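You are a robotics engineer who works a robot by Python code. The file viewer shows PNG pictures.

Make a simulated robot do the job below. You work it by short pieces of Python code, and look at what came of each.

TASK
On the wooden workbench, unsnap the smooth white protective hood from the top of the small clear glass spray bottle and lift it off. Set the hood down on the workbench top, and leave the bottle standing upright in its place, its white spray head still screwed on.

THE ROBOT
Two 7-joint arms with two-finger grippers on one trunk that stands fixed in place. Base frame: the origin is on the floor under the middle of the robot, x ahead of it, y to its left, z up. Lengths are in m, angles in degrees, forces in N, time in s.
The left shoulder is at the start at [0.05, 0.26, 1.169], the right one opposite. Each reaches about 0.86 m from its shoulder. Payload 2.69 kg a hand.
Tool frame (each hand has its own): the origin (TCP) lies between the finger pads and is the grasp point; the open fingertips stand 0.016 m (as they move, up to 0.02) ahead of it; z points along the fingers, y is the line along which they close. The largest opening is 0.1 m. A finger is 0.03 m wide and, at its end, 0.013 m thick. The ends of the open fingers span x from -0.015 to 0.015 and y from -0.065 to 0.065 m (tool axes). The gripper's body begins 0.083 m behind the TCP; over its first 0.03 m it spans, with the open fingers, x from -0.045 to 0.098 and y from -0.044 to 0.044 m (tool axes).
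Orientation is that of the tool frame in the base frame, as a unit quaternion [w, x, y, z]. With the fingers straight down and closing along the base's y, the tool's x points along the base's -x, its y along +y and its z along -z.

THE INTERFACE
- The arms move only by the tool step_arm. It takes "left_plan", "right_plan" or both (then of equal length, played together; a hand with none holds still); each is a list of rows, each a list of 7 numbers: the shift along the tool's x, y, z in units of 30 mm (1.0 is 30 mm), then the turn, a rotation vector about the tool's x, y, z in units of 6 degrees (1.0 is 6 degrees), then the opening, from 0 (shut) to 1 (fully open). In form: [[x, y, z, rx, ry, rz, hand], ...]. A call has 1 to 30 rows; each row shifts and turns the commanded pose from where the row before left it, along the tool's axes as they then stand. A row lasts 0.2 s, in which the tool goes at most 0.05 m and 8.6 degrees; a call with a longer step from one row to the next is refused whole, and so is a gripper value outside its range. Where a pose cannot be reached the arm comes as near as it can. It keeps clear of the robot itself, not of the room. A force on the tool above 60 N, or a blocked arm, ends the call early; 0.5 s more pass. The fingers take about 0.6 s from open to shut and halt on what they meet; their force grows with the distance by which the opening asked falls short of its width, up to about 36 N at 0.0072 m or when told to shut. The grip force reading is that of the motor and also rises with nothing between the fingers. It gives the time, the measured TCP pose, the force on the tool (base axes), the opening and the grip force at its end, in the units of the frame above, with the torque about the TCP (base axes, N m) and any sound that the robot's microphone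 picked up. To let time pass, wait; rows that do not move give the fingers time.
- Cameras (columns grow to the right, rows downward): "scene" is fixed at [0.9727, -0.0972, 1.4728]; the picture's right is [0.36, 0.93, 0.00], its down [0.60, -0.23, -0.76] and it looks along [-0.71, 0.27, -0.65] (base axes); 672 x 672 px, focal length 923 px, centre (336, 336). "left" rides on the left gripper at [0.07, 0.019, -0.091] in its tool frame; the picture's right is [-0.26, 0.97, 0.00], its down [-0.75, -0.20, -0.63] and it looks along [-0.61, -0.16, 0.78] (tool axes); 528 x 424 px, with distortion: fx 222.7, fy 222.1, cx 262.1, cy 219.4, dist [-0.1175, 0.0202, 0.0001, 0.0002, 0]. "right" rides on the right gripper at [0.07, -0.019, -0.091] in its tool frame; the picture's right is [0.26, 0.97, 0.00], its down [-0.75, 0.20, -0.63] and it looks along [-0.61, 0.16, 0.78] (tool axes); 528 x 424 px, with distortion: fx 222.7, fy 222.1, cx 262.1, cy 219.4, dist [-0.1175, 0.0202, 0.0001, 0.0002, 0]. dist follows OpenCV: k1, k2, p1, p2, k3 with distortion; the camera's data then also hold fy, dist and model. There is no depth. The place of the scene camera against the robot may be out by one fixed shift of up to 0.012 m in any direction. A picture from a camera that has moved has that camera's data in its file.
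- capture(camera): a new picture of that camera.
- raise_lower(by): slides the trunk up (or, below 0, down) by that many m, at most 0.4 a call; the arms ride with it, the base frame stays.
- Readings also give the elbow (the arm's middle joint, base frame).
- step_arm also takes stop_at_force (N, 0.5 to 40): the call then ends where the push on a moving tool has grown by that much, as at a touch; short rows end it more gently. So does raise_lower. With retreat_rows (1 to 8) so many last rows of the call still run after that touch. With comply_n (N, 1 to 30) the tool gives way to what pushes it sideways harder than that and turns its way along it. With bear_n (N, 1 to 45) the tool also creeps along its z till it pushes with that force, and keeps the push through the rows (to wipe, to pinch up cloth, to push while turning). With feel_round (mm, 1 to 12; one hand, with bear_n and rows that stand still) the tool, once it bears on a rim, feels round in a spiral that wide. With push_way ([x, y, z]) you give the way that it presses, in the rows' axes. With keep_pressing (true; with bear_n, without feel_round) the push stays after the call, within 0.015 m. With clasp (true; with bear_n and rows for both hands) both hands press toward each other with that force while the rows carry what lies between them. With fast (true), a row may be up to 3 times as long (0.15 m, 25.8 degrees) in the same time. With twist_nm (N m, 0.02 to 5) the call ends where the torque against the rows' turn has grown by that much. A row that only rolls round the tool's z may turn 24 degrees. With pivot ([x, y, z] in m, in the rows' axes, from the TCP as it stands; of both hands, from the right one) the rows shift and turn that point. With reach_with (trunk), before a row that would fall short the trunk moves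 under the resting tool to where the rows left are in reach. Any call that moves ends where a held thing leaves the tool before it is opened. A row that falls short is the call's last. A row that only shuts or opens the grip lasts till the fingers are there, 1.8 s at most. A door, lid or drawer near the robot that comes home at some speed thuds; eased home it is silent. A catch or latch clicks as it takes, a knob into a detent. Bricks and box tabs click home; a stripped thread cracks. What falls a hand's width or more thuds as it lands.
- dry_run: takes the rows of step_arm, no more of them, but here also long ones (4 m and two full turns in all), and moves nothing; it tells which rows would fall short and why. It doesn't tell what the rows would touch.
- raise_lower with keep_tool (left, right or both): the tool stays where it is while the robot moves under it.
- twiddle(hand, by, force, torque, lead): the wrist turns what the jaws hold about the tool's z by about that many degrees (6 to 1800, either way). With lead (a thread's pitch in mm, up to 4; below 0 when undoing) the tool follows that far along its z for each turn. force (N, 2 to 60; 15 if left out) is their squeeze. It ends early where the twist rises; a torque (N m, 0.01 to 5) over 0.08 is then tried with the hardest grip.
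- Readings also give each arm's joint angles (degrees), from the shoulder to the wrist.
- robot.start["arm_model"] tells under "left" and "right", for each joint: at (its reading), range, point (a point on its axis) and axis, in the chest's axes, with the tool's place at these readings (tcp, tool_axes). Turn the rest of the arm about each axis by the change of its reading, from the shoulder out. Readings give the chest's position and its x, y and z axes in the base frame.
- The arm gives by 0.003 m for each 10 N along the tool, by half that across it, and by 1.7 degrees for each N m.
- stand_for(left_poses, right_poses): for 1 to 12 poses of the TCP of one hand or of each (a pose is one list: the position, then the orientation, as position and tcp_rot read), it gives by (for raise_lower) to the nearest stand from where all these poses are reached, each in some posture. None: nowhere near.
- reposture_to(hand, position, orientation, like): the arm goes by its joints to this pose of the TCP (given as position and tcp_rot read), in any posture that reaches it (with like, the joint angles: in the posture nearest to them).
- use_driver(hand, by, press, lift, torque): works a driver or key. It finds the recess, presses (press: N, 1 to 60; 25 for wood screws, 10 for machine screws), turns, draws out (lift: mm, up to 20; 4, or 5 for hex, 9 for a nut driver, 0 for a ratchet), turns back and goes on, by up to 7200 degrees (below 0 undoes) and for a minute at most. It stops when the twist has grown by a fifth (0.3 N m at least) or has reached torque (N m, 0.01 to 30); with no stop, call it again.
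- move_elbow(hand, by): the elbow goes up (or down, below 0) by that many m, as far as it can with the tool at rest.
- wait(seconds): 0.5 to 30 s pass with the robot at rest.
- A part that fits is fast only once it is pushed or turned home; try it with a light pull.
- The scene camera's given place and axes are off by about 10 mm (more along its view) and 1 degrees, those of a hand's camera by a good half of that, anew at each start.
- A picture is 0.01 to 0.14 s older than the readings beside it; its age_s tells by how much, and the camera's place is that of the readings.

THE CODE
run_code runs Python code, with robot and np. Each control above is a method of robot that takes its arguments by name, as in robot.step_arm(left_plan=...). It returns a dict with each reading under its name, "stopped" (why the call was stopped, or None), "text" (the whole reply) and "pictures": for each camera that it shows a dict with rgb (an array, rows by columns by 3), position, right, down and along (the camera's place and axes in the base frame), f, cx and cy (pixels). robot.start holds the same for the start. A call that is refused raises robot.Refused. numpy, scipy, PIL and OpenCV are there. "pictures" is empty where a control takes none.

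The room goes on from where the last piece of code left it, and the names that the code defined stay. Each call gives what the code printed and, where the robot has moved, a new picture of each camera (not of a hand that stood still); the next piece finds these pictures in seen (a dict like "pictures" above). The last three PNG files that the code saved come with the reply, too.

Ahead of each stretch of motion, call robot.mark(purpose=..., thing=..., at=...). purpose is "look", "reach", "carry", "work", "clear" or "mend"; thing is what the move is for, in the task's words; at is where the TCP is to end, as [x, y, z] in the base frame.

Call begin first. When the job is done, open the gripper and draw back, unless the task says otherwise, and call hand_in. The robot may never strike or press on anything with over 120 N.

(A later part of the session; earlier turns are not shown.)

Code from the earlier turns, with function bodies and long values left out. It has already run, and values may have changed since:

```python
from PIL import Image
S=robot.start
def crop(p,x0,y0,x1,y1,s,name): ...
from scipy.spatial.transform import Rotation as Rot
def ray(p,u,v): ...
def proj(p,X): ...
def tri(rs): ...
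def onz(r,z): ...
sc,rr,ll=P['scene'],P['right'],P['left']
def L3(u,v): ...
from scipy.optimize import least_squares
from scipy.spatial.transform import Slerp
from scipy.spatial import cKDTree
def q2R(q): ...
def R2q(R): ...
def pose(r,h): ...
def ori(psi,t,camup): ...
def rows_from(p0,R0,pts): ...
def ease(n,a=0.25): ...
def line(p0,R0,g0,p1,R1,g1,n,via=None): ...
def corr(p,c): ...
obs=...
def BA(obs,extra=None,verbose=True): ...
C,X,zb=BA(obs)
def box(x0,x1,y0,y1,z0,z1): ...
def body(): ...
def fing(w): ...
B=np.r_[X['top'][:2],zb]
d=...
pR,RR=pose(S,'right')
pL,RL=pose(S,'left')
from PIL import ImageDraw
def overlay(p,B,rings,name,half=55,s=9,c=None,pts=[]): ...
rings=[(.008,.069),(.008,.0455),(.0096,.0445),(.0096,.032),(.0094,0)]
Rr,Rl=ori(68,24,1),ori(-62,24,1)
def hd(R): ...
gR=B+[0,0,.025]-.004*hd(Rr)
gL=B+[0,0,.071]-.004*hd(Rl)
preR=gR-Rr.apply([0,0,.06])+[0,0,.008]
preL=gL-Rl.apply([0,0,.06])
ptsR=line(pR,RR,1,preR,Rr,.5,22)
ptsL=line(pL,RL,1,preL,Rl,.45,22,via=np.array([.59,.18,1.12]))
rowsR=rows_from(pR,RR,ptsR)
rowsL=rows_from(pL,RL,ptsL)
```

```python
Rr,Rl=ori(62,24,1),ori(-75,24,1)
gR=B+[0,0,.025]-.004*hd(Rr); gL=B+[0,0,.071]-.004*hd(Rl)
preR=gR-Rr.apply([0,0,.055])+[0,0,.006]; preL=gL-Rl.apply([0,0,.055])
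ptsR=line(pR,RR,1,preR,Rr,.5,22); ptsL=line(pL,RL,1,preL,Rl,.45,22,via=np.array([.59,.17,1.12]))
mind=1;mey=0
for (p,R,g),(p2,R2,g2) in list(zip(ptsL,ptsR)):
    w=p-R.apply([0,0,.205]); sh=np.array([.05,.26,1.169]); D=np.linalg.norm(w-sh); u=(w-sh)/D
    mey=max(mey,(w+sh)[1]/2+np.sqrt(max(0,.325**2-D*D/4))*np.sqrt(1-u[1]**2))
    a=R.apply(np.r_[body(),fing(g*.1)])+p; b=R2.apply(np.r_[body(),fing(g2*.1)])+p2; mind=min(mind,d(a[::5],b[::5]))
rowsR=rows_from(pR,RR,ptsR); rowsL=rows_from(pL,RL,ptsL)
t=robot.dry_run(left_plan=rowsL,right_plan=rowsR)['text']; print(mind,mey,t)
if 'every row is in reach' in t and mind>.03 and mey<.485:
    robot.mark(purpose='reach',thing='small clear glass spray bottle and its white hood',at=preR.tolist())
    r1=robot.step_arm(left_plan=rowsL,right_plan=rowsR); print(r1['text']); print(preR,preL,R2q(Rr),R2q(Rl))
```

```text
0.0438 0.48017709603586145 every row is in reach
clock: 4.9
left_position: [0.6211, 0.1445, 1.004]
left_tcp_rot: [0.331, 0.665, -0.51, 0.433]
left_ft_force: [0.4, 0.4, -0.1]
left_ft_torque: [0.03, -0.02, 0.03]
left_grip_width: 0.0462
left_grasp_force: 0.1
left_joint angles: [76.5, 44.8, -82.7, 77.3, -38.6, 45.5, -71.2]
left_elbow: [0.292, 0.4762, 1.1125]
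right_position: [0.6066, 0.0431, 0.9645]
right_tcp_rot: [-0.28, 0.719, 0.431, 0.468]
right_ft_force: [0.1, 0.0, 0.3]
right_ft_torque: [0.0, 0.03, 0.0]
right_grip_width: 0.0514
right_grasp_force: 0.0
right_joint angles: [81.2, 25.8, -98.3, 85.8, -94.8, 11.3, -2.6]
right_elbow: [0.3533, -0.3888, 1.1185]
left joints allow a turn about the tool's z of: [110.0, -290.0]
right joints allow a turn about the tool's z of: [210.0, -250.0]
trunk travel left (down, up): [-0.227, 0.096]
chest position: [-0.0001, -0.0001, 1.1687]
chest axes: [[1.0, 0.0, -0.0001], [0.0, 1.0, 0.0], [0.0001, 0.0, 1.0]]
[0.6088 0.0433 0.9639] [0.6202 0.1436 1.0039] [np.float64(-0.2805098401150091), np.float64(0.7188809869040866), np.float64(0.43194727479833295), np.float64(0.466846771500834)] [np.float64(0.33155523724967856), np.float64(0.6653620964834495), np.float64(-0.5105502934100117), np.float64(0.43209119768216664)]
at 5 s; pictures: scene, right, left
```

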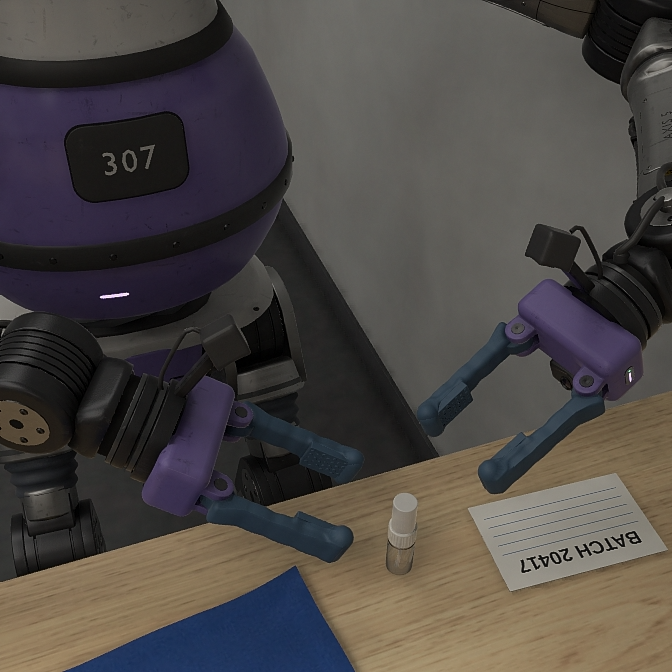

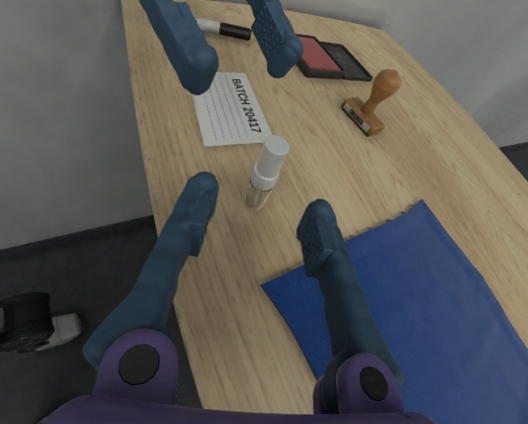

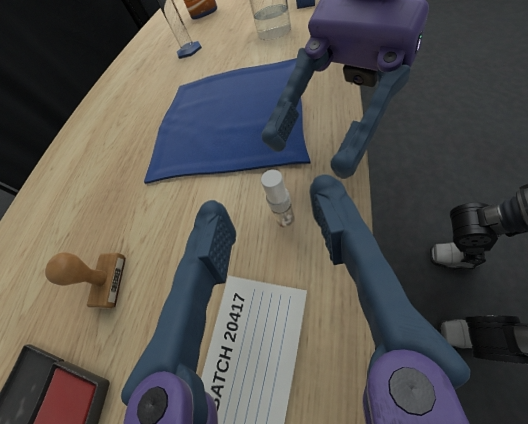

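```python
P1=dict(seen)
def grid(p,x0,y0,x1,y1,s,name,gam=1.0):
    a=(255*(p['rgb']/255.)**gam).astype(np.uint8)
    Image.fromarray(a).crop((x0,y0,x1,y1)).resize(((x1-x0)*s,(y1-y0)*s),Image.BICUBIC).save(name)
grid(P1['right'],170,50,430,300,5,'a.png',.8)
grid(P1['left'],130,70,380,310,5,'b.png',.8)
grid(P1['scene'],280,370,540,600,5,'c.png',.7)
print({k:(v['position'],v['age_s']) for k,v in P1.items()})
print({k:(v['position'],v['age_s']) for k,v in r1['pictures'].items()})
c=robot.capture(camera='right'); print(c['text'])
```

```text
{'scene': (array([ 0.9727, -0.0972,  1.4728]), 0.084), 'right': (array([0.5636, 0.0041, 1.0654]), 0.08), 'left': (array([0.5882, 0.1932, 1.1037]), 0.069)}
{}
taken
at 5 s; pictures: a.png, b.png, c.png
```

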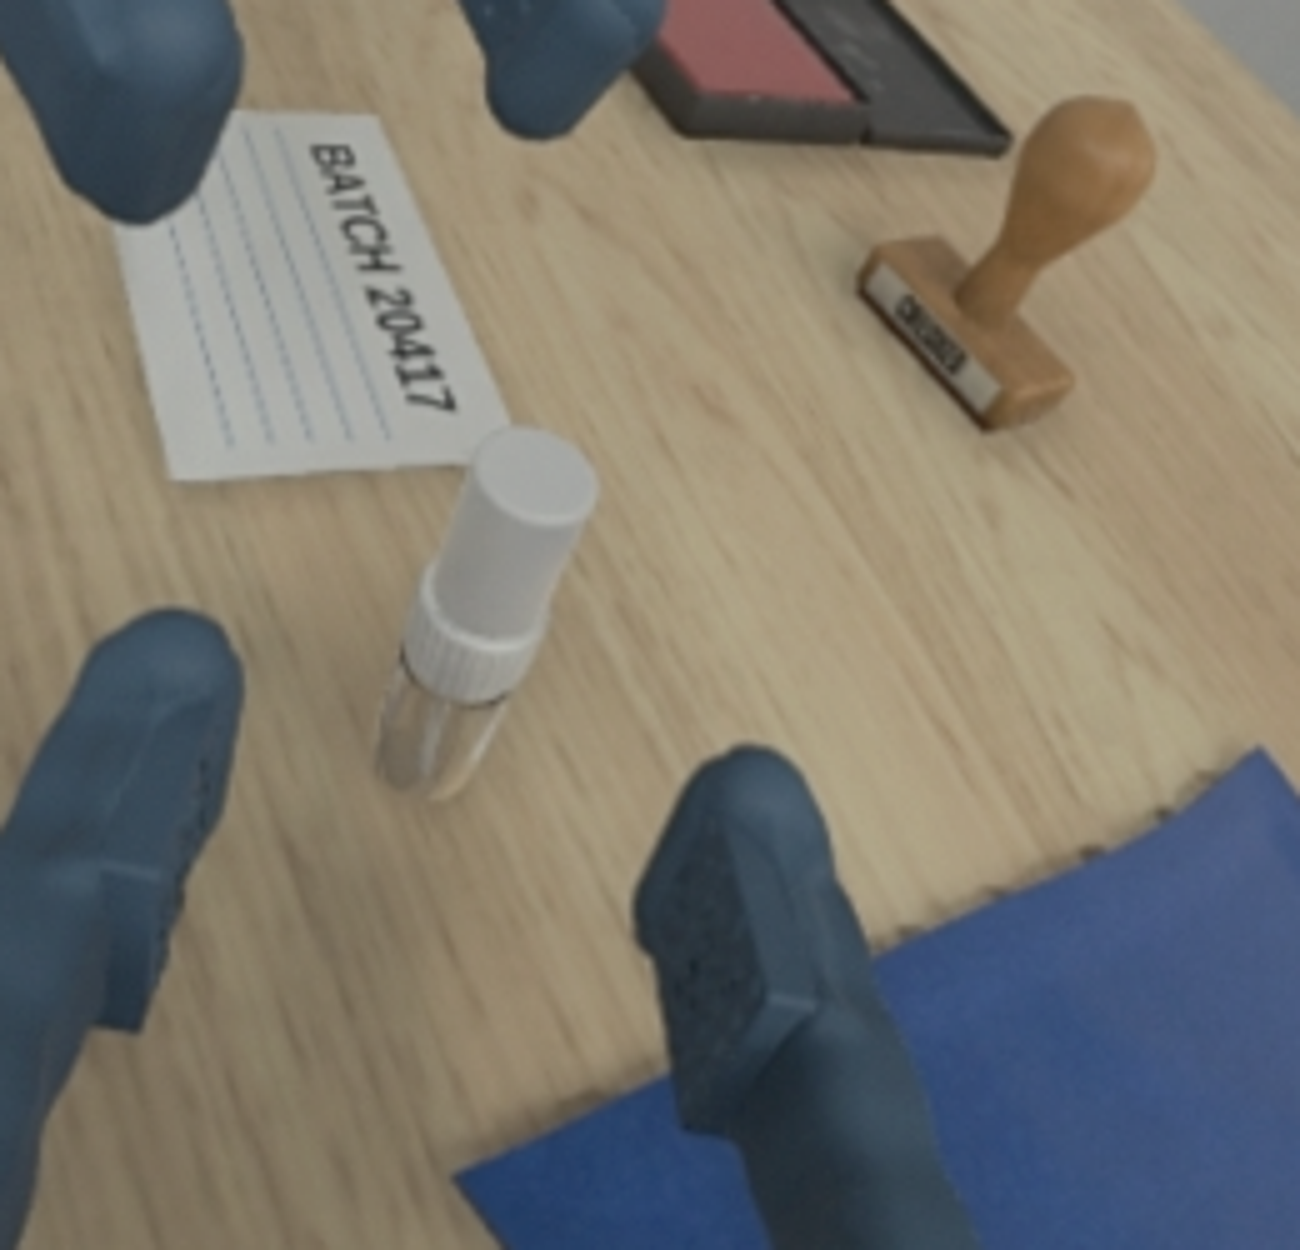

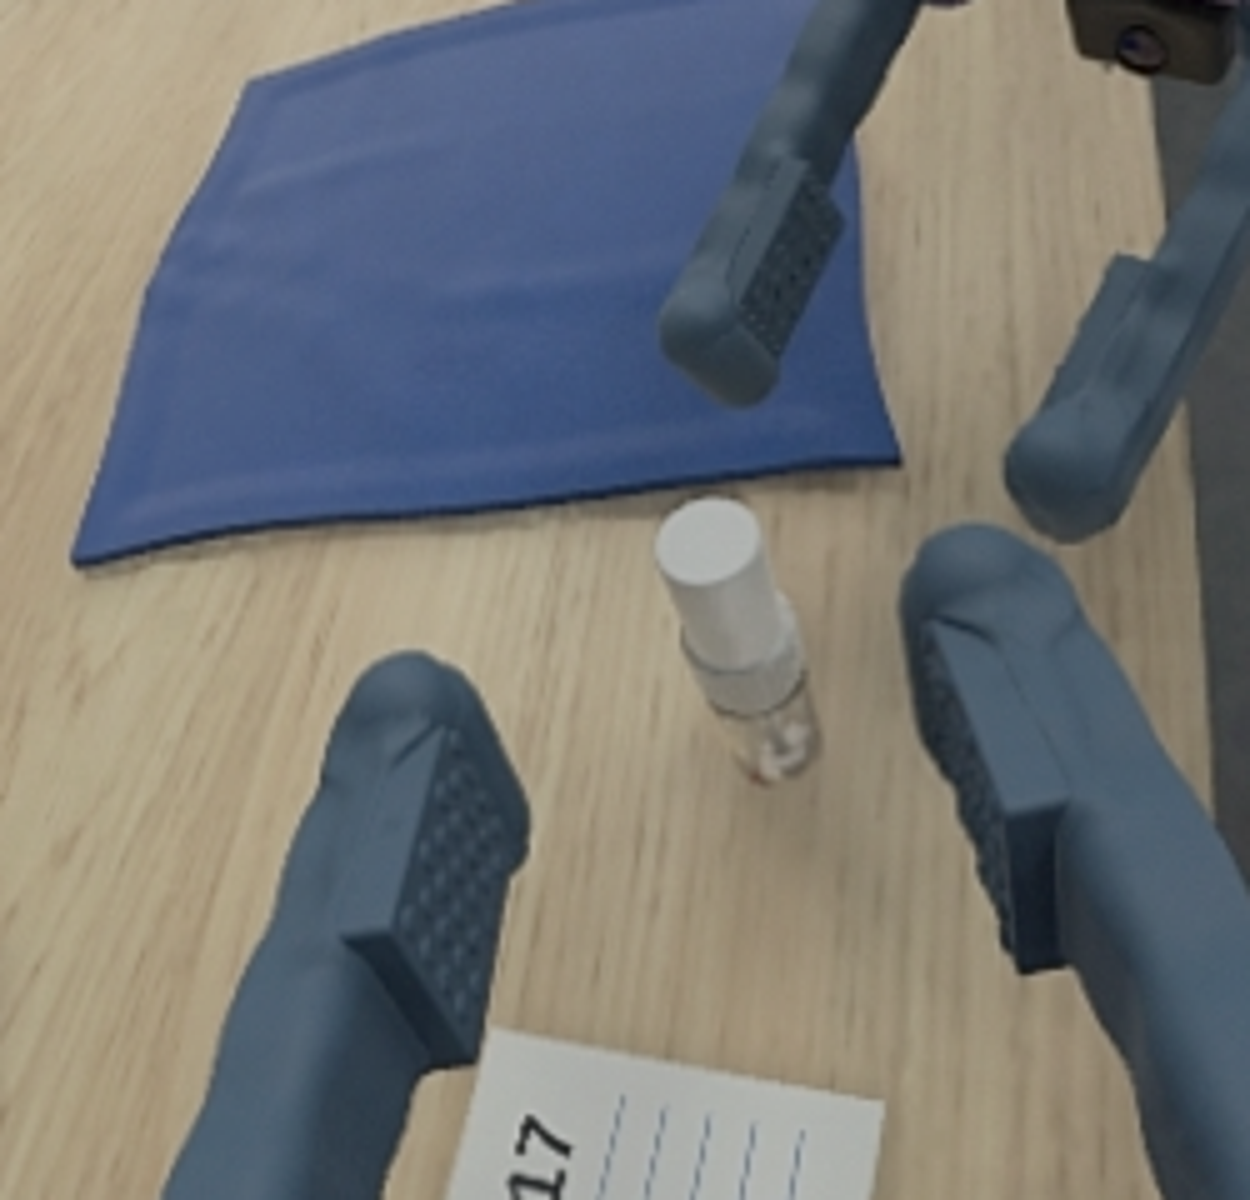

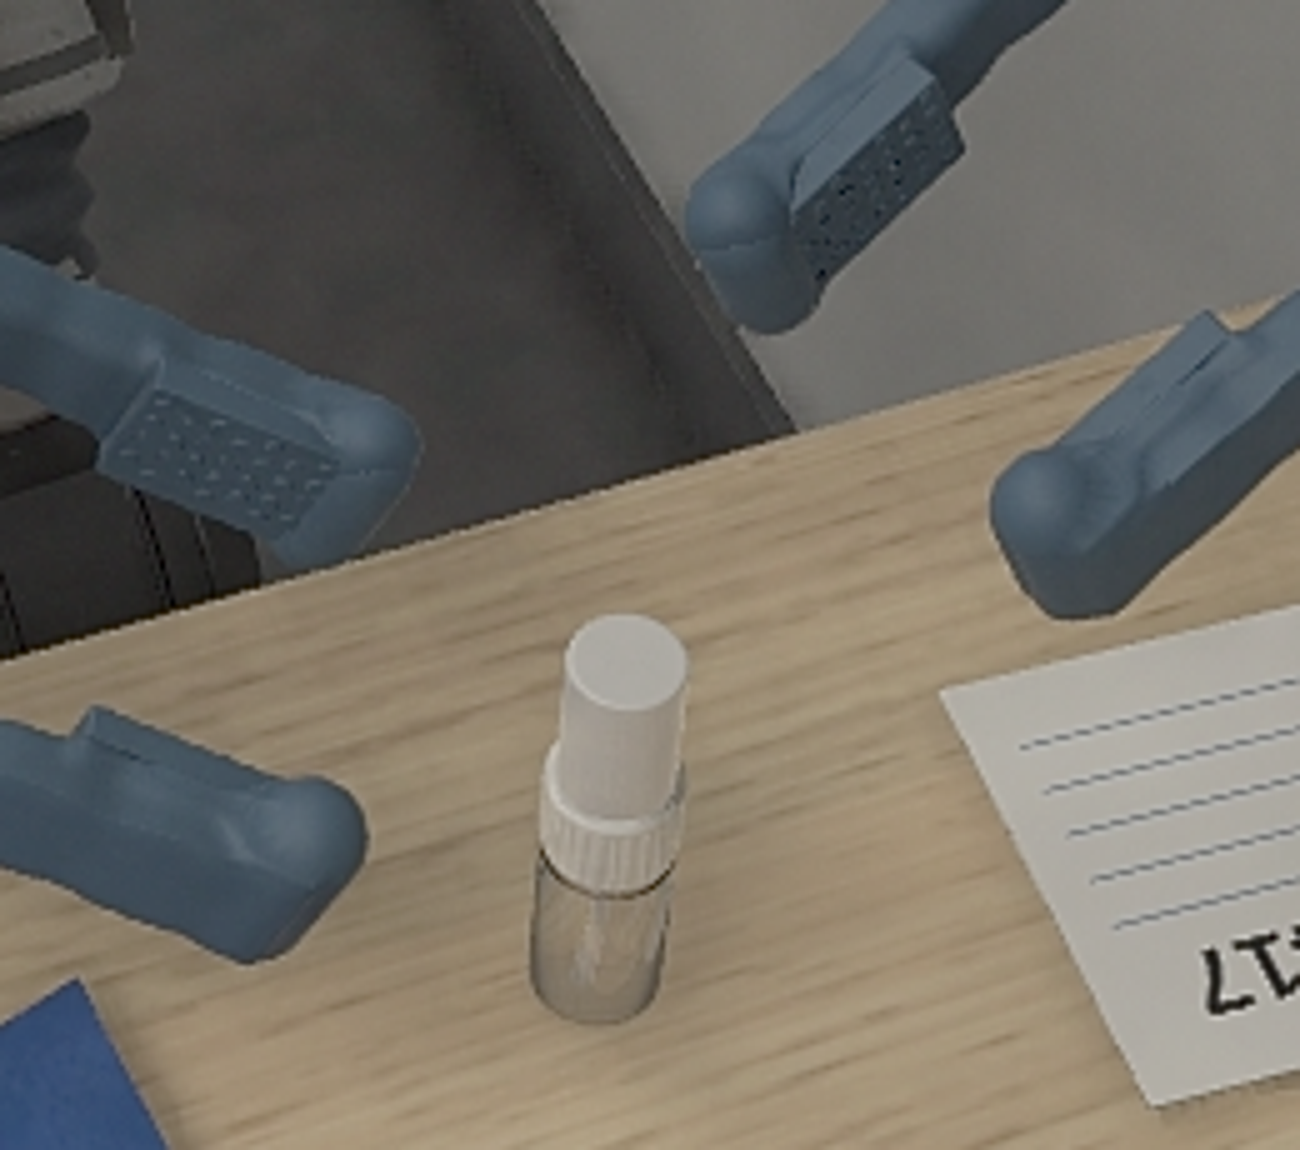

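```python
def U(x0,y0,s): return lambda u,v:(x0+(u+.5)/s-.5,y0+(v+.5)/s-.5)
ua,ub,uc=U(170,50,5),U(130,70,5),U(280,370,5)
r1p,l1p,s1p=P1['right'],P1['left'],P1['scene']
obs1=obs+[('right',r1p,'top',ua(534,475)),('left',l1p,'top',ub(709,541)),('right',r1p,'k1',ua(171,481)),('right',r1p,'k3',ua(377,116)),('left',l1p,'k1',ub(884,1102)),('left',l1p,'k4',ub(492,1029)),
('right',r1p,'cA',ua(453,1177)),('left',l1p,'cA',ub(901,459)),('right',r1p,'cC',ua(1260,745)),('left',l1p,'cC',ub(71,557)),('right',r1p,'bot',ua(426,764)),('left',l1p,'bot',ub(779,742))]
# tool-fixed points: (cam,pic,reading,hand,sx,sy,uv)
tob=[('right',r1p,r1,'right',1,-1,ua(165,875)),('right',r1p,r1,'right',-1,-1,ua(140,1030)),('right',r1p,r1,'right',1,1,ua(768,1000)),('right',r1p,r1,'right',-1,1,ua(682,1128)),
('left',l1p,r1,'left',1,-1,ub(392,932)),('left',l1p,r1,'left',-1,-1,ub(474,1063)),('left',l1p,r1,'left',1,1,ub(1005,812)),('left',l1p,r1,'left',-1,1,ub(1020,972)),
('left',l1p,r1,'right',1,1,ub(808,163)),('left',l1p,r1,'right',-1,1,ub(845,218)),('left',l1p,r1,'right',1,-1,ub(1117,255)),
('scene',s1p,r1,'right',1,-1,uc(160,385)),('scene',s1p,r1,'right',-1,-1,uc(100,470)),('scene',s1p,r1,'right',1,1,uc(97,706)),
('scene',s1p,r1,'left',1,1,uc(935,80)),('scene',s1p,r1,'left',-1,1,uc(965,150)),('scene',s1p,r1,'left',1,-1,uc(1207,310))]
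def BA2(obs,tob):
    names=sorted({o[2] for o in obs}); cams=['scene','left','right']
    X0=[tri([ray(o[1],*o[3]) for o in obs if o[2]==n])[0] for n in names]
    def un(x): return {c:x[6*i:6*i+6] for i,c in enumerate(cams)},{n:x[22+3*i:25+3*i] for i,n in enumerate(names)},x[18],x[19:22]
    def f(x):
        C,X,zb,e=un(x); r=[]
        for c,p,n,uv in obs: r+=list((proj(corr(p,C[c]),X[n])-uv)/0.5)
        for c,p,rd,h,sx,sy,uv in tob:
            pp,RR_=pose(rd,h); q=pp+RR_.apply([sx*e[0],sy*(rd[h+'_grip_width']/2+e[1]),e[2]]); r+=list((proj(corr(p,C[c]),q)-uv)/0.7)
        for c in cams:
            k=1 if c=='scene' else .55
            r+=list(C[c][:3]/(k*np.array([.008,.008,.012])))+list(C[c][3:]/np.radians(.8*k))
        for n in names:
            if n[0]=='k': r.append((X[n][2]-zb-.0004)/0.0004)
        r.append((X['bot'][2]-zb)/.0004)
        r+=list((X['top'][:2]-X['bot'][:2])/0.0002)
        return np.array(r)
    s=least_squares(f,np.r_[np.zeros(18),0.91,.01,0,-.02,np.ravel(X0)],x_scale=0.01,loss='soft_l1',f_scale=2)
    C,X,zb,e=un(s.x); sd=un(np.sqrt(np.diag(np.linalg.inv(s.jac.T@s.jac))))
    print('bench',zb,sd[2],'pad',e)
    for c in cams: print(c,C[c][:3],np.degrees(C[c][3:]))
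    for n in names: print(n,X[n],sd[1][n])
    rs=f(s.x)[:2*len(obs+tob)].reshape(-1,2)*.5; print('rms px',np.sqrt((rs**2).mean()),[(i,r_.round(1)) for i,r_ in enumerate(rs) if np.abs(r_).max()>1.0])
    return C,X,zb,e
C,X,zb,e=BA2(obs1,tob)
B=np.r_[X['top'][:2],zb]; H=X['top'][2]-zb; print(B,H)
rings=[(.008,H),(.008,H-.0235),(.0096,H-.0245),(.0096,H-.038),(.0094,0)]
overlay(corr(r1p,C['right']),B,rings,'a.png'); overlay(corr(l1p,C['left']),B,rings,'b.png')
```

```text
bench 0.901992684805124 0.0005375058662958692 pad [ 0.0102  0.0026 -0.0195]
scene [-0.0016  0.0116 -0.0003] [-1.1456  0.677  -0.828 ]
left [-0.005  -0.0088  0.0039] [-0.5208  0.051   0.0897]
right [ 0.0021 -0.0042 -0.0027] [ 0.0004 -0.0513 -0.3381]
bot [0.6348 0.0896 0.9016] [0.0003 0.0003 0.0005]
cA [0.6129 0.0191 0.9037] [0.0004 0.0004 0.0006]
cB [ 0.638  -0.2002  0.9071] [0.0016 0.0015 0.002 ]
cC [0.8362 0.043  0.9065] [0.0014 0.0006 0.001 ]
k1 [0.6077 0.1592 0.9025] [0.0004 0.0004 0.0006]
k2 [0.6171 0.2854 0.9023] [0.0007 0.0008 0.0006]
k3 [0.6925 0.2799 0.9025] [0.0006 0.0008 0.0006]
k4 [0.6833 0.1541 0.9026] [0.0004 0.0004 0.0006]
kc [0.5506 0.5347 0.9024] [0.0011 0.0014 0.0007]
stamp [0.8287 0.1783 0.961 ] [0.0023 0.0011 0.0018]
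top [0.6348 0.0897 0.9718] [0.0002 0.0002 0.0004]
rms px 0.39995283045749824 [(35, array([-0.8, -1.6])), (37, array([-1.3,  0.2]))]
[0.6348 0.0897 0.902 ] 0.06985051876644754
at 5 s; pictures: a.png, b.png
```

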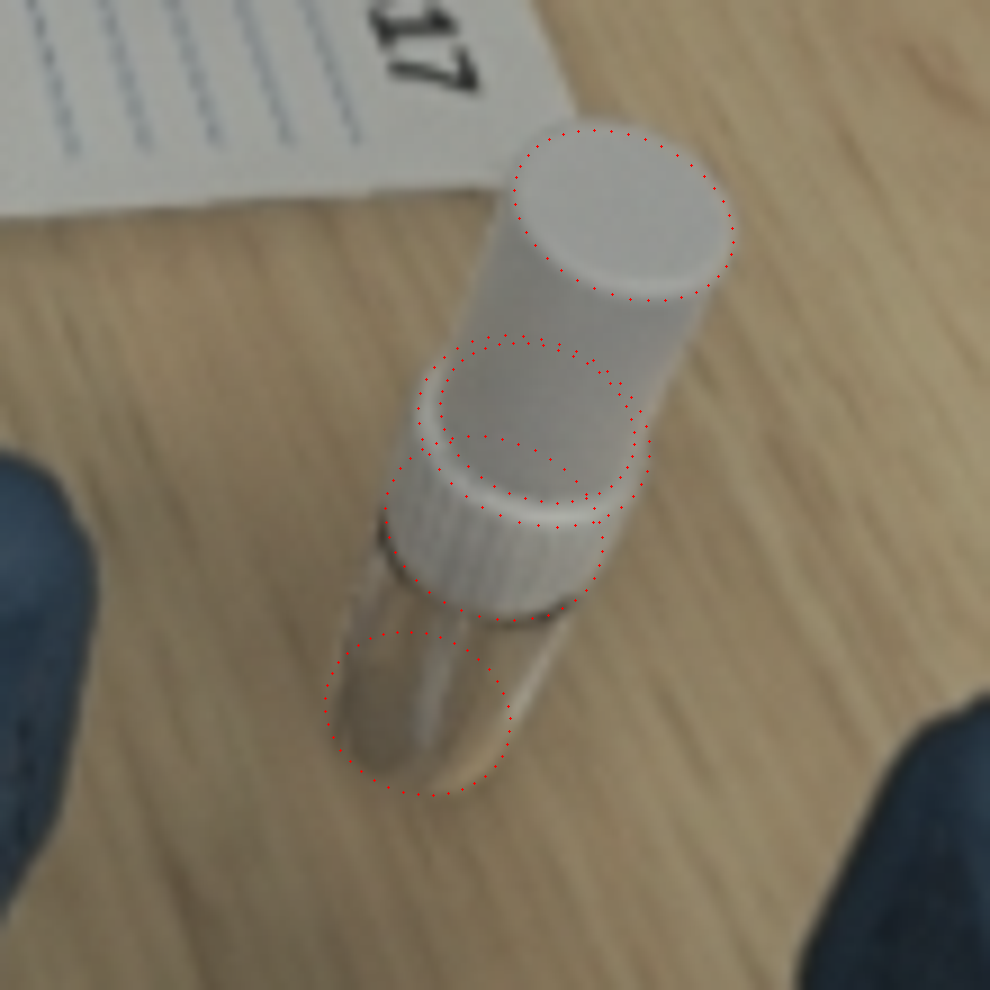

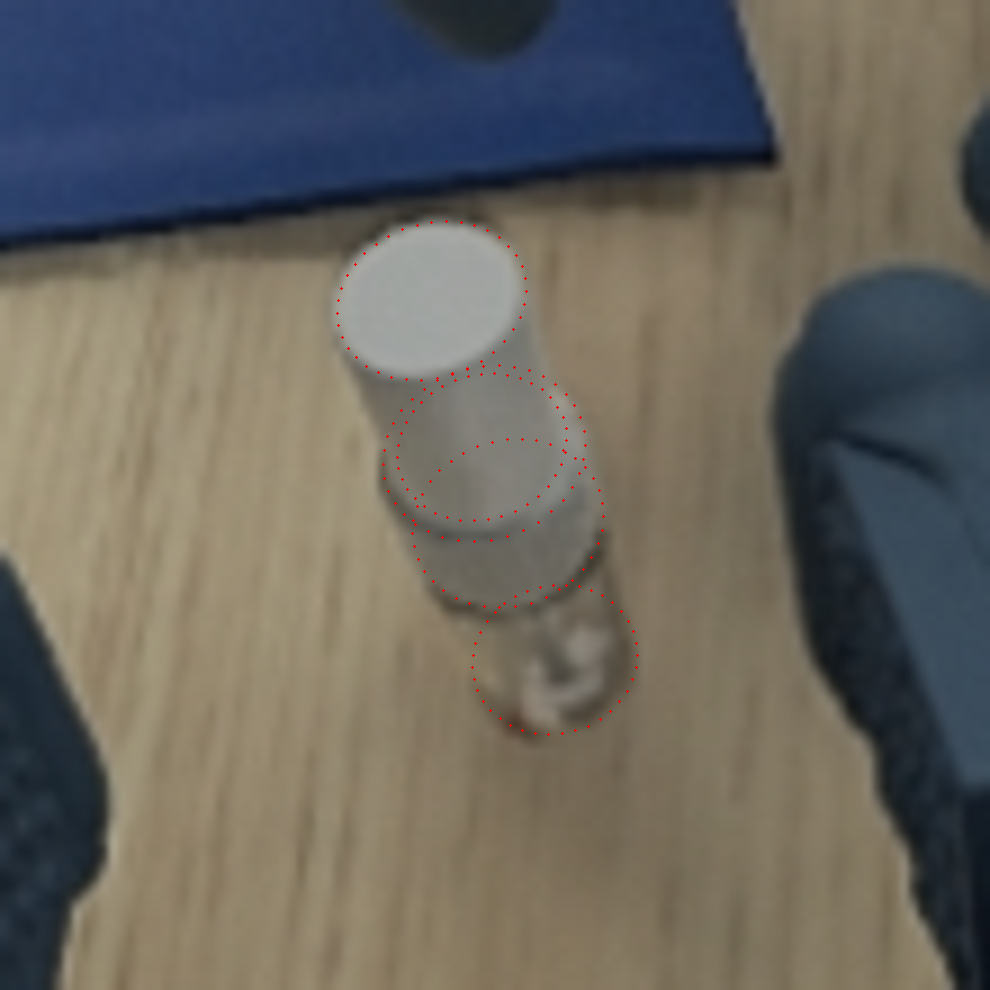

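```python
cl,cr,cs=corr(l1p,C['left']),corr(r1p,C['right']),corr(s1p,C['scene'])
pl_,Rl_=pose(r1,'left'); pr_,Rr_=pose(r1,'right')
q,er=tri([ray(cl,*ub(930,620)),ray(cs,*uc(792,212))]); print('L +y front top',Rl_.inv().apply(q-pl_),er)
def ontool(r,p,R,ax,val):
    o=R.inv().apply(r[0]-p); dd=R.inv().apply(r[1]); return o+dd*(val-o[ax])/dd[ax]
for uv in [(447,728),(930,620),(392,932),(1005,812)]: print(ontool(ray(cl,*ub(*uv)),pl_,Rl_,0,.0102))
for uv in [(722,815),(768,1000)]: print(ontool(ray(cr,*ua(*uv)),pr_,Rr_,0,.0102))
# tip spheres
q,er=tri([ray(cl,*ub(697,325)),ray(cs,*uc(315,830)),ray(cr,*ua(755,805))]); print('R +y tip top',Rr_.inv().apply(q-pr_),er)
q,er=tri([ray(cl,*ub(742,372)),ray(cs,*uc(255,915))]); print('R +y tip bottom',Rr_.inv().apply(q-pr_),er)
q,er=tri([ray(cl,314,47),ray(cs,222,485),ray(cr,374,384)]); print('R +y hinge',Rr_.inv().apply(q-pr_),er)
cl0=corr(ll,C['left'])
for uv in [(548,672),(520,790),(1150,683),(1125,558)]: print('open',ontool(ray(cl0,*L3(*uv)),pL,RL,0,.0102))
grid(ll,130,150,440,320,4,'a.png',.7)
```

```text
L +y front top [0.0108 0.0253 0.0077] [0.0, 0.0]
[ 0.0102 -0.025   0.008 ]
[0.0102 0.0254 0.0086]
[ 0.0102 -0.0257 -0.0199]
[ 0.0102  0.0261 -0.0193]
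[0.0102 0.0286 0.0089]
[ 0.0102  0.0279 -0.0198]
R +y tip top [0.01   0.0338 0.013 ] [0.0002, 0.0001, 0.0001]
R +y tip bottom [-0.0109  0.034   0.0138] [0.0001, 0.0001]
R +y hinge [ 0.0105  0.0326 -0.0733] [0.0012, 0.0008, 0.0014]
open [ 0.0102 -0.0482  0.0098]
open [ 0.0102 -0.0444 -0.019 ]
open [ 0.0102  0.0463 -0.0208]
open [0.0102 0.054  0.0072]
at 5 s; pictures: a.png
```

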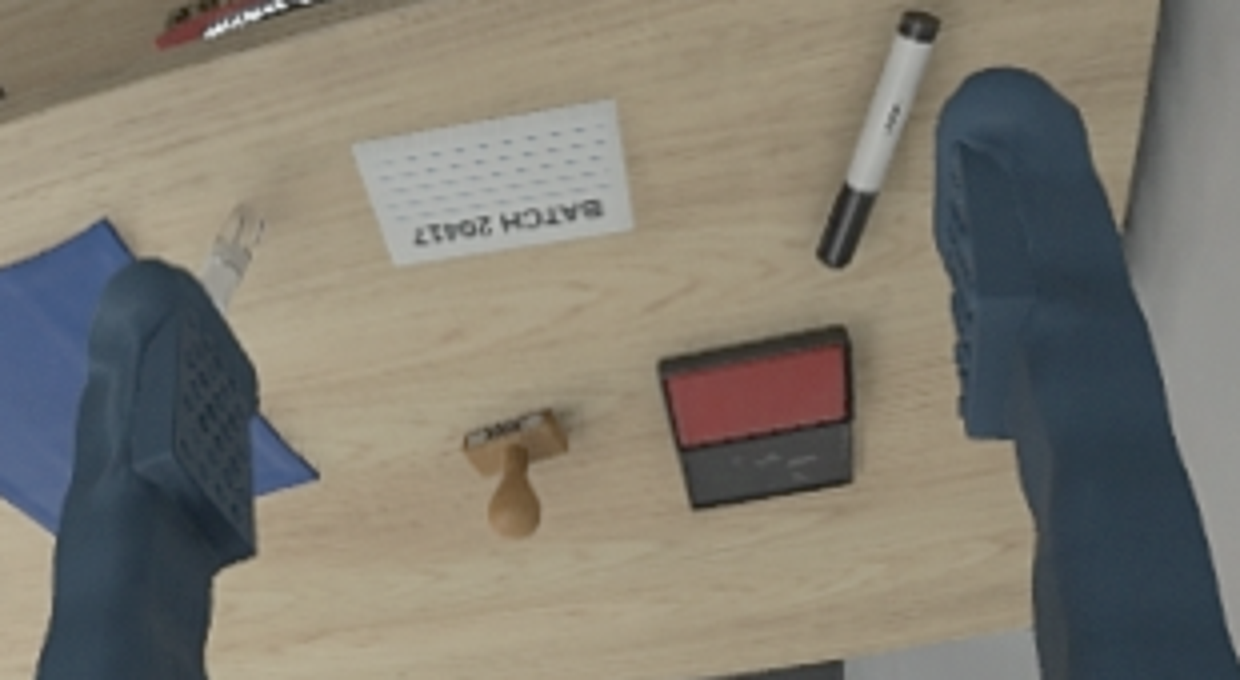

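```python
gR=B+[0,0,.025]-.002*hd(Rr); gL=B+[0,0,.071]-.002*hd(Rl)
p0,R0=pose(r1,'right')
robot.mark(purpose='reach',thing='small clear glass spray bottle',at=gR.tolist())
r2=robot.step_arm(right_plan=rows_from(p0,R0,line(p0,R0,.5,gR,Rr,.38,7,via=gR-Rr.apply([0,0,.03]))))
print(r2['text']); print(gR)
p,R=pose(r2,'right'); print('bottle in tool',R.inv().apply(B+[0,0,.025]-p),np.degrees((R.inv()*Rr).as_rotvec()))
c=robot.capture(camera='scene'); grid(c['pictures']['scene'],310,440,490,620,6,'a.png',.7)
```

```text
clock: 6.6
left_position: [0.6211, 0.1445, 1.004]
left_tcp_rot: [0.331, 0.665, -0.51, 0.433]
left_ft_force: [-1.4, 0.7, -0.5]
left_ft_torque: [-0.01, 0.0, -0.04]
left_grip_width: 0.0462
left_grasp_force: 0.1
left_joint angles: [76.6, 44.8, -82.7, 77.3, -38.7, 45.5, -71.2]
left_elbow: [0.2892, 0.4756, 1.113]
right_position: [0.6347, 0.0894, 0.9261]
right_tcp_rot: [-0.282, 0.719, 0.433, 0.466]
right_ft_force: [1.0, -0.1, 0.8]
right_ft_torque: [0.0, 0.01, 0.01]
right_grip_width: 0.038
right_grasp_force: 0.0
right_joint angles: [73.7, 15.3, -92.3, 70.8, -82.7, 13.5, -21.6]
right_elbow: [0.3607, -0.3293, 1.0789]
right joints allow a turn about the tool's z of: [320.0, -150.0]
trunk travel left (down, up): [-0.227, 0.096]
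chest position: [-0.0001, 0.0, 1.1687]
chest axes: [[1.0, 0.0, -0.0001], [0.0, 1.0, -0.0001], [0.0001, 0.0001, 1.0]]
[0.6338 0.0879 0.927 ]
bottle in tool [ 0.0009 -0.0001 -0.0001] [-0.217   0.0362 -0.0261]
at 7 s; pictures: scene, right, a.png
```

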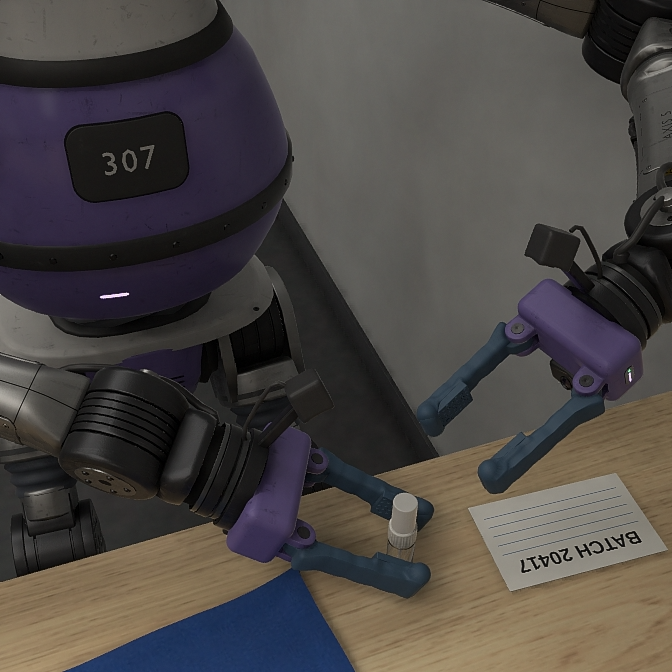

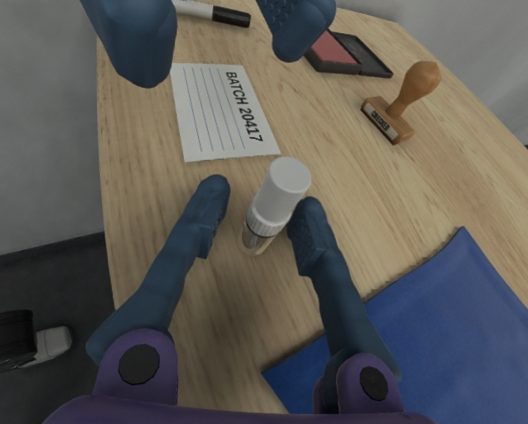

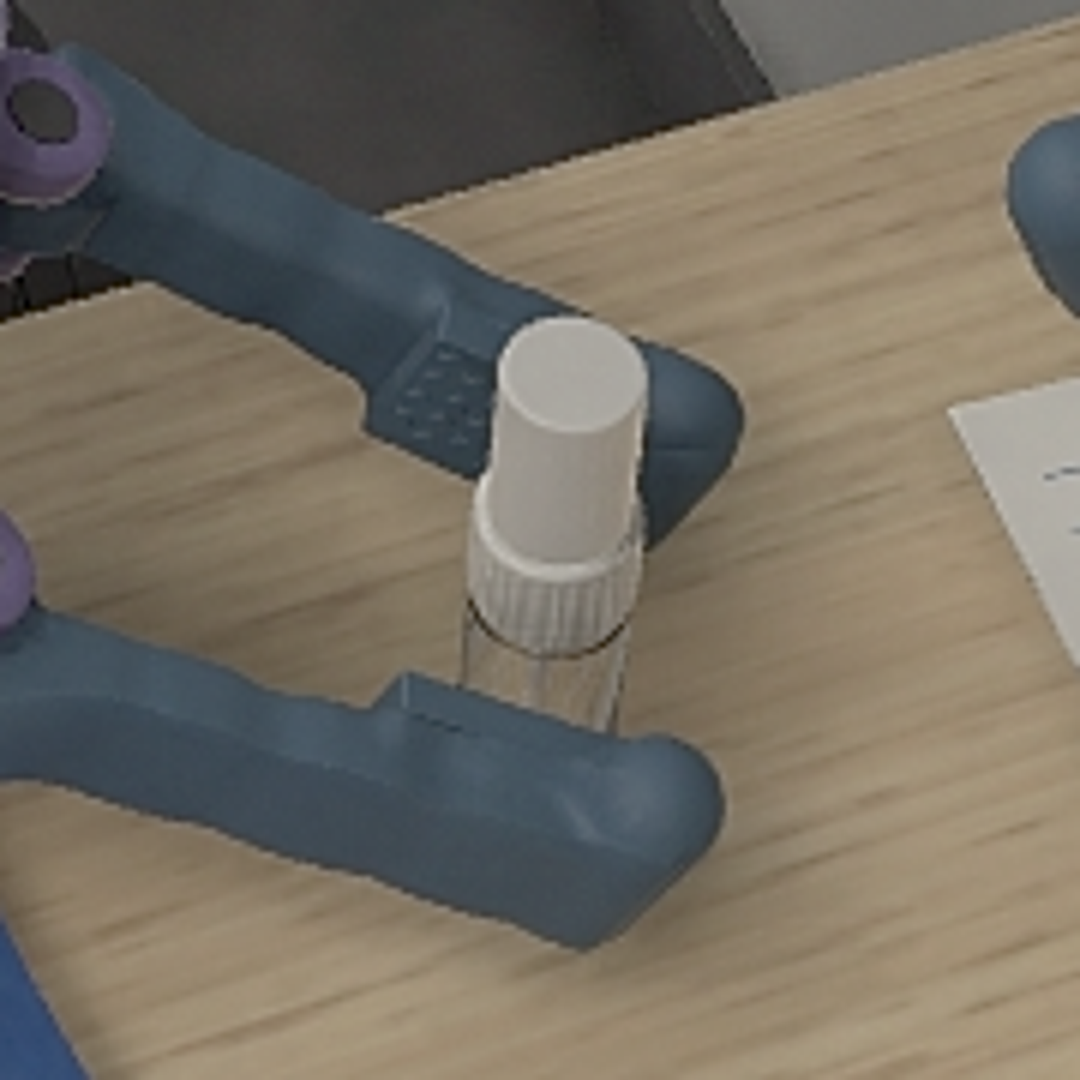

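```python
robot.mark(purpose='reach',thing='small clear glass spray bottle',at=r2['right_position'])
r3=robot.step_arm(right_plan=[[0,0,0,0,0,0,g] for g in (.28,.20,.14,.08,.08)])
print(r3['text'])
c=robot.capture(camera='scene'); overlay(corr(c['pictures']['scene'],C['scene']),B,rings,'a.png',half=70,s=7)
c=robot.capture(camera='left'); overlay(corr(c['pictures']['left'],C['left']),B,rings,'b.png',half=70,s=7)
c=robot.capture(camera='right'); overlay(corr(c['pictures']['right'],C['right']),B,rings,'c.png',half=70,s=7)
```

```text
clock: 8.6
left_position: [0.621, 0.1444, 1.004]
left_tcp_rot: [0.331, 0.665, -0.51, 0.433]
left_ft_force: [0.4, -0.6, 1.0]
left_mean force: [0.03, 0.13, 0.06]
left_ft_torque: [-0.01, 0.0, 0.01]
left_grip_width: 0.0462
left_grasp_force: 0.0
left_joint angles: [76.6, 44.8, -82.7, 77.3, -38.7, 45.6, -71.3]
left_elbow: [0.2928, 0.4753, 1.1117]
right_position: [0.637, 0.0896, 0.9243]
right_tcp_rot: [-0.282, 0.719, 0.433, 0.466]
right_ft_force: [0.0, -1.0, 0.6]
right_mean force: [0.14, -0.16, 0.17]
right_ft_torque: [-0.02, -0.02, 0.03]
right_grip_width: 0.0129
right_grasp_force: 17.9
right_joint angles: [73.5, 15.2, -92.0, 70.5, -82.4, 13.7, -22.3]
right_elbow: [0.3582, -0.3252, 1.0754]
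right joints allow a turn about the tool's z of: [320.0, -150.0]
trunk travel left (down, up): [-0.227, 0.096]
chest position: [-0.0002, -0.0001, 1.1687]
chest axes: [[1.0, 0.0, 0.0], [0.0, 1.0, 0.0], [0.0, 0.0, 1.0]]
at 9 s; pictures: scene, right, a.png, b.png, c.png
```

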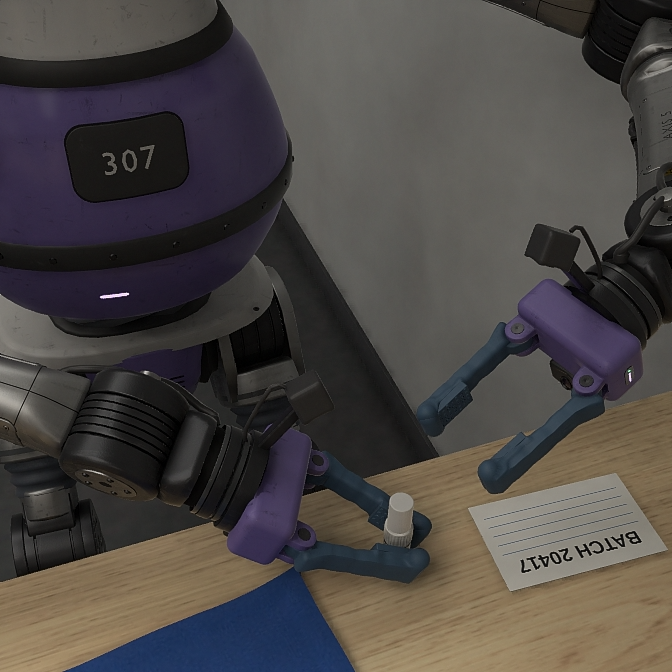

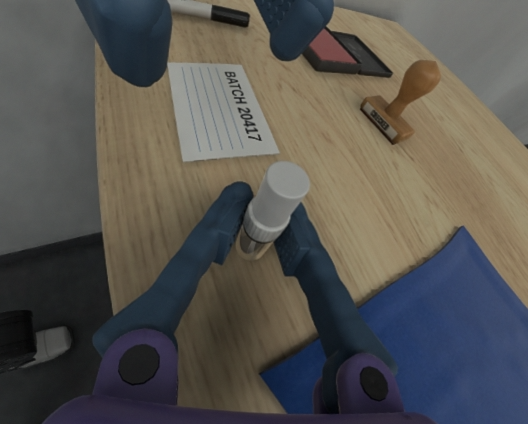

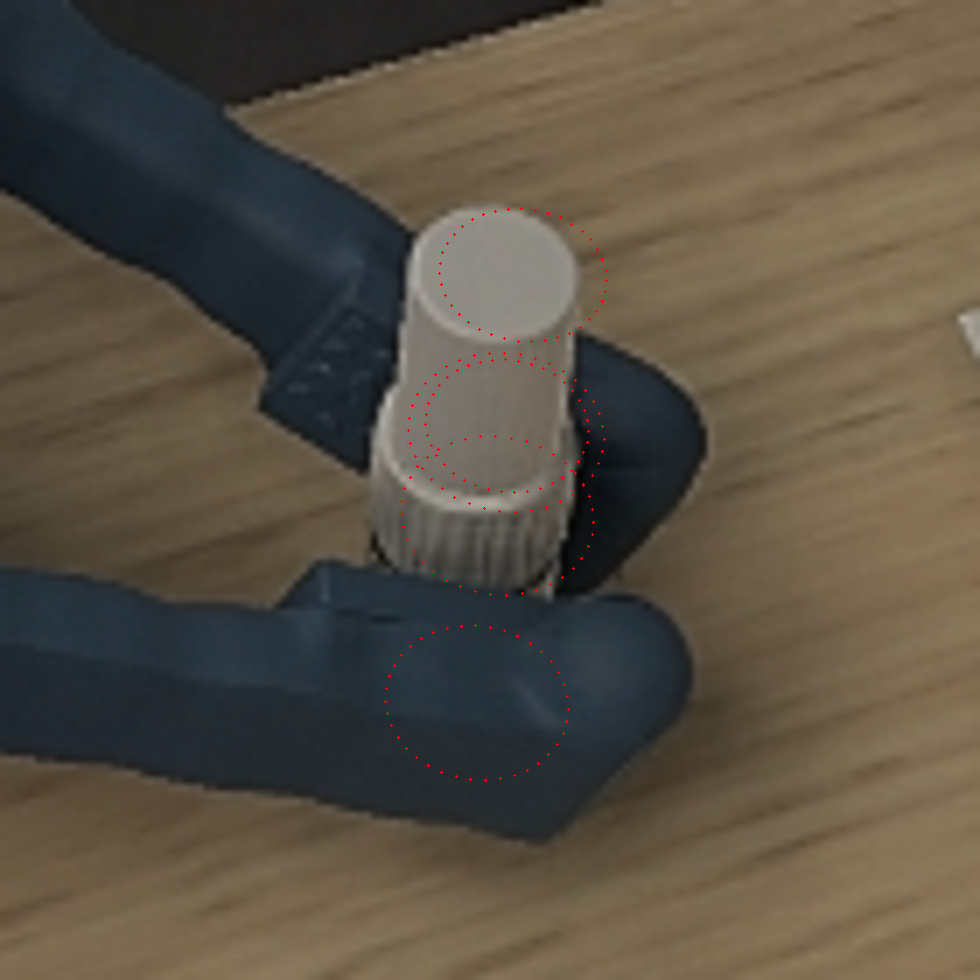

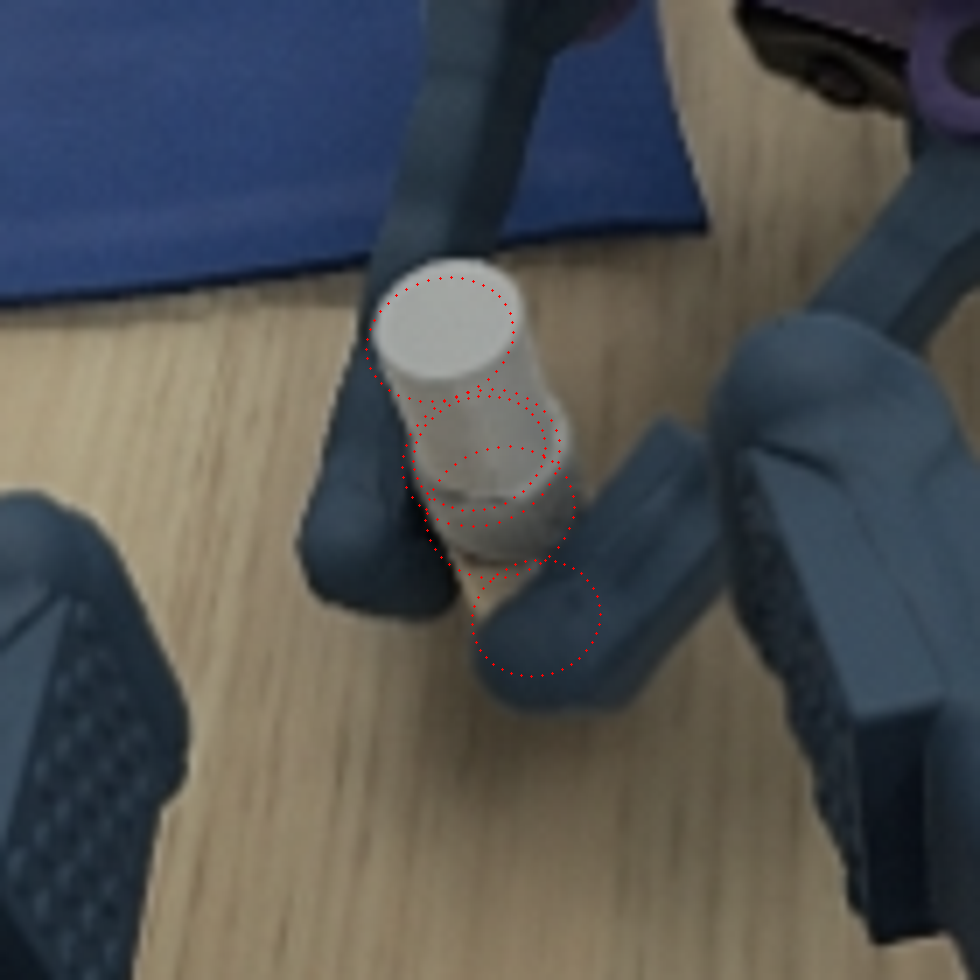

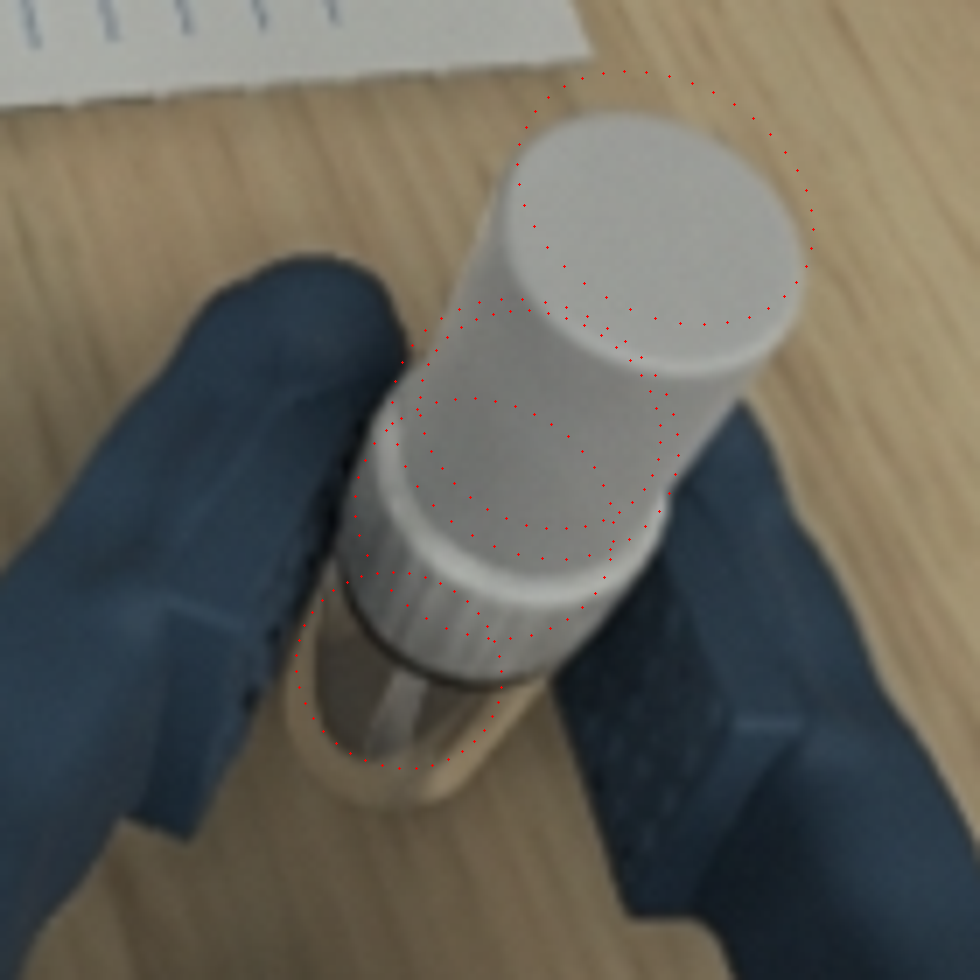

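```python
def caps():
    return {k:corr(robot.capture(camera=k)['pictures'][k],C[k]) for k in ('scene','left','right')}
Q=caps()
def ov(p,B,half,s):
    c=proj(p,B+[0,0,.035]); return U(int(c[0]-half),int(c[1]-half),s)
T,er=tri([ray(Q['scene'],*ov(Q['scene'],B,70,7)(495,274)),ray(Q['left'],*ov(Q['left'],B,70,7)(448,319)),ray(Q['right'],*ov(Q['right'],B,70,7)(655,243))]); print(T,er)
T2,er=tri([ray(Q['scene'],*ov(Q['scene'],B,70,7)(495,274)),ray(Q['left'],*ov(Q['left'],B,70,7)(448,319))]); print(T2,er)
def fing2(w):
    out=[]
    sph=Rot.random(60,random_state=0).apply([0,0,.0062])
    for s in (1,-1):
        for z in np.linspace(.0135,-.073,30):
            y=np.interp(z,[-.073,.0135],[.0326,w/2+.0072])
            for x in np.linspace(-.01,.01,6): out.append(sph+[x,s*y,z])
    return np.concatenate(out)
rf=Rr.apply(fing2(.013))+[.6358,.0895,.9255]
for psi in (-75,-85):
  for ah in (0.002,0.004):
    for dz in (0.001,.003):
        R=ori(psi,24,1); g=T2+[0,0,dz]-ah*hd(R)
        print(psi,ah,dz,[d(rf,R.apply(fing2(w))+g) for w in (.034,.028,.01)])
```

```text
[0.6336 0.0872 0.9714] [0.0001, 0.0006, 0.0006]
[0.634  0.0872 0.9719] [0.0001, 0.0001]
-75 0.002 0.001 [np.float64(0.0024), np.float64(0.0041), np.float64(0.0089)]
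-75 0.002 0.003 [np.float64(0.0042), np.float64(0.0058), np.float64(0.0105)]
-75 0.004 0.001 [np.float64(0.0021), np.float64(0.0037), np.float64(0.0086)]
-75 0.004 0.003 [np.float64(0.0033), np.float64(0.0052), np.float64(0.0101)]
-85 0.002 0.001 [np.float64(0.0014), np.float64(0.0027), np.float64(0.0082)]
-85 0.002 0.003 [np.float64(0.0031), np.float64(0.0043), np.float64(0.0097)]
-85 0.004 0.001 [np.float64(0.0018), np.float64(0.0028), np.float64(0.0079)]
-85 0.004 0.003 [np.float64(0.0034), np.float64(0.0046), np.float64(0.0093)]
at 9 s; pictures: none, as the robot has not moved
```

```python
B1=np.array([.6339,.0872,.902]); gL=B1+[0,0,H+.0035]-.002*hd(Rl)
p0,R0=pose(r3,'left')
robot.mark(purpose='reach',thing='white protective hood',at=gL.tolist())
pts=line(p0,R0,.45,gL,Rl,.28,7,via=gL-Rl.apply([0,0,.03]))
pts=[(p,R,g) for (p,R,_),g in zip(pts,[.4,.34,.28,.28,.28,.28,.28])]
r4=robot.step_arm(left_plan=rows_from(p0,R0,pts))
print(r4['text']); print(gL)
p,R=pose(r4,'left'); print('hood top in tool',R.inv().apply(B1+[0,0,H]-p),np.degrees((R.inv()*Rl).as_rotvec()))
Q=caps()
for k,n in (('scene','a'),('left','b'),('right','c')): overlay(Q[k],B1,rings[:2],n+'.png',half=70,s=7,c=proj(Q[k],B1+[0,0,.06]),pts=[p+R.apply([sx*e[0],sy*(r4['left_grip_width']/2+.0055),e[2]]) for sx in (1,-1) for sy in (1,-1)])
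```

```text
clock: 10.3
left_position: [0.6326, 0.09, 0.975]
left_tcp_rot: [0.331, 0.665, -0.511, 0.432]
left_ft_force: [0.3, 0.9, -0.4]
left_ft_torque: [0.01, -0.01, -0.03]
left_grip_width: 0.028
left_grasp_force: 0.0
left_joint angles: [74.5, 37.0, -83.5, 73.4, -40.7, 41.1, -71.0]
left_elbow: [0.317, 0.4429, 1.0977]
right_position: [0.637, 0.0897, 0.9243]
right_tcp_rot: [-0.281, 0.719, 0.433, 0.466]
right_ft_force: [0.7, -0.3, -0.4]
right_ft_torque: [0.0, -0.02, 0.0]
right_grip_width: 0.0129
right_grasp_force: 18.2
right_joint angles: [73.5, 15.2, -92.0, 70.5, -82.4, 13.8, -22.3]
right_elbow: [0.3582, -0.3252, 1.0754]
left joints allow a turn about the tool's z of: [110.0, -290.0]
trunk travel left (down, up): [-0.227, 0.096]
chest position: [-0.0002, -0.0001, 1.1687]
chest axes: [[1.0, 0.0, 0.0], [0.0, 1.0, 0.0], [0.0, 0.0, 1.0]]
[0.6334 0.0891 0.9754]
hood top in tool [-0.0016 -0.0005  0.0041] [-0.001   0.0386 -0.0795]
at 10 s; pictures: scene, left, a.png, b.png, c.png
```

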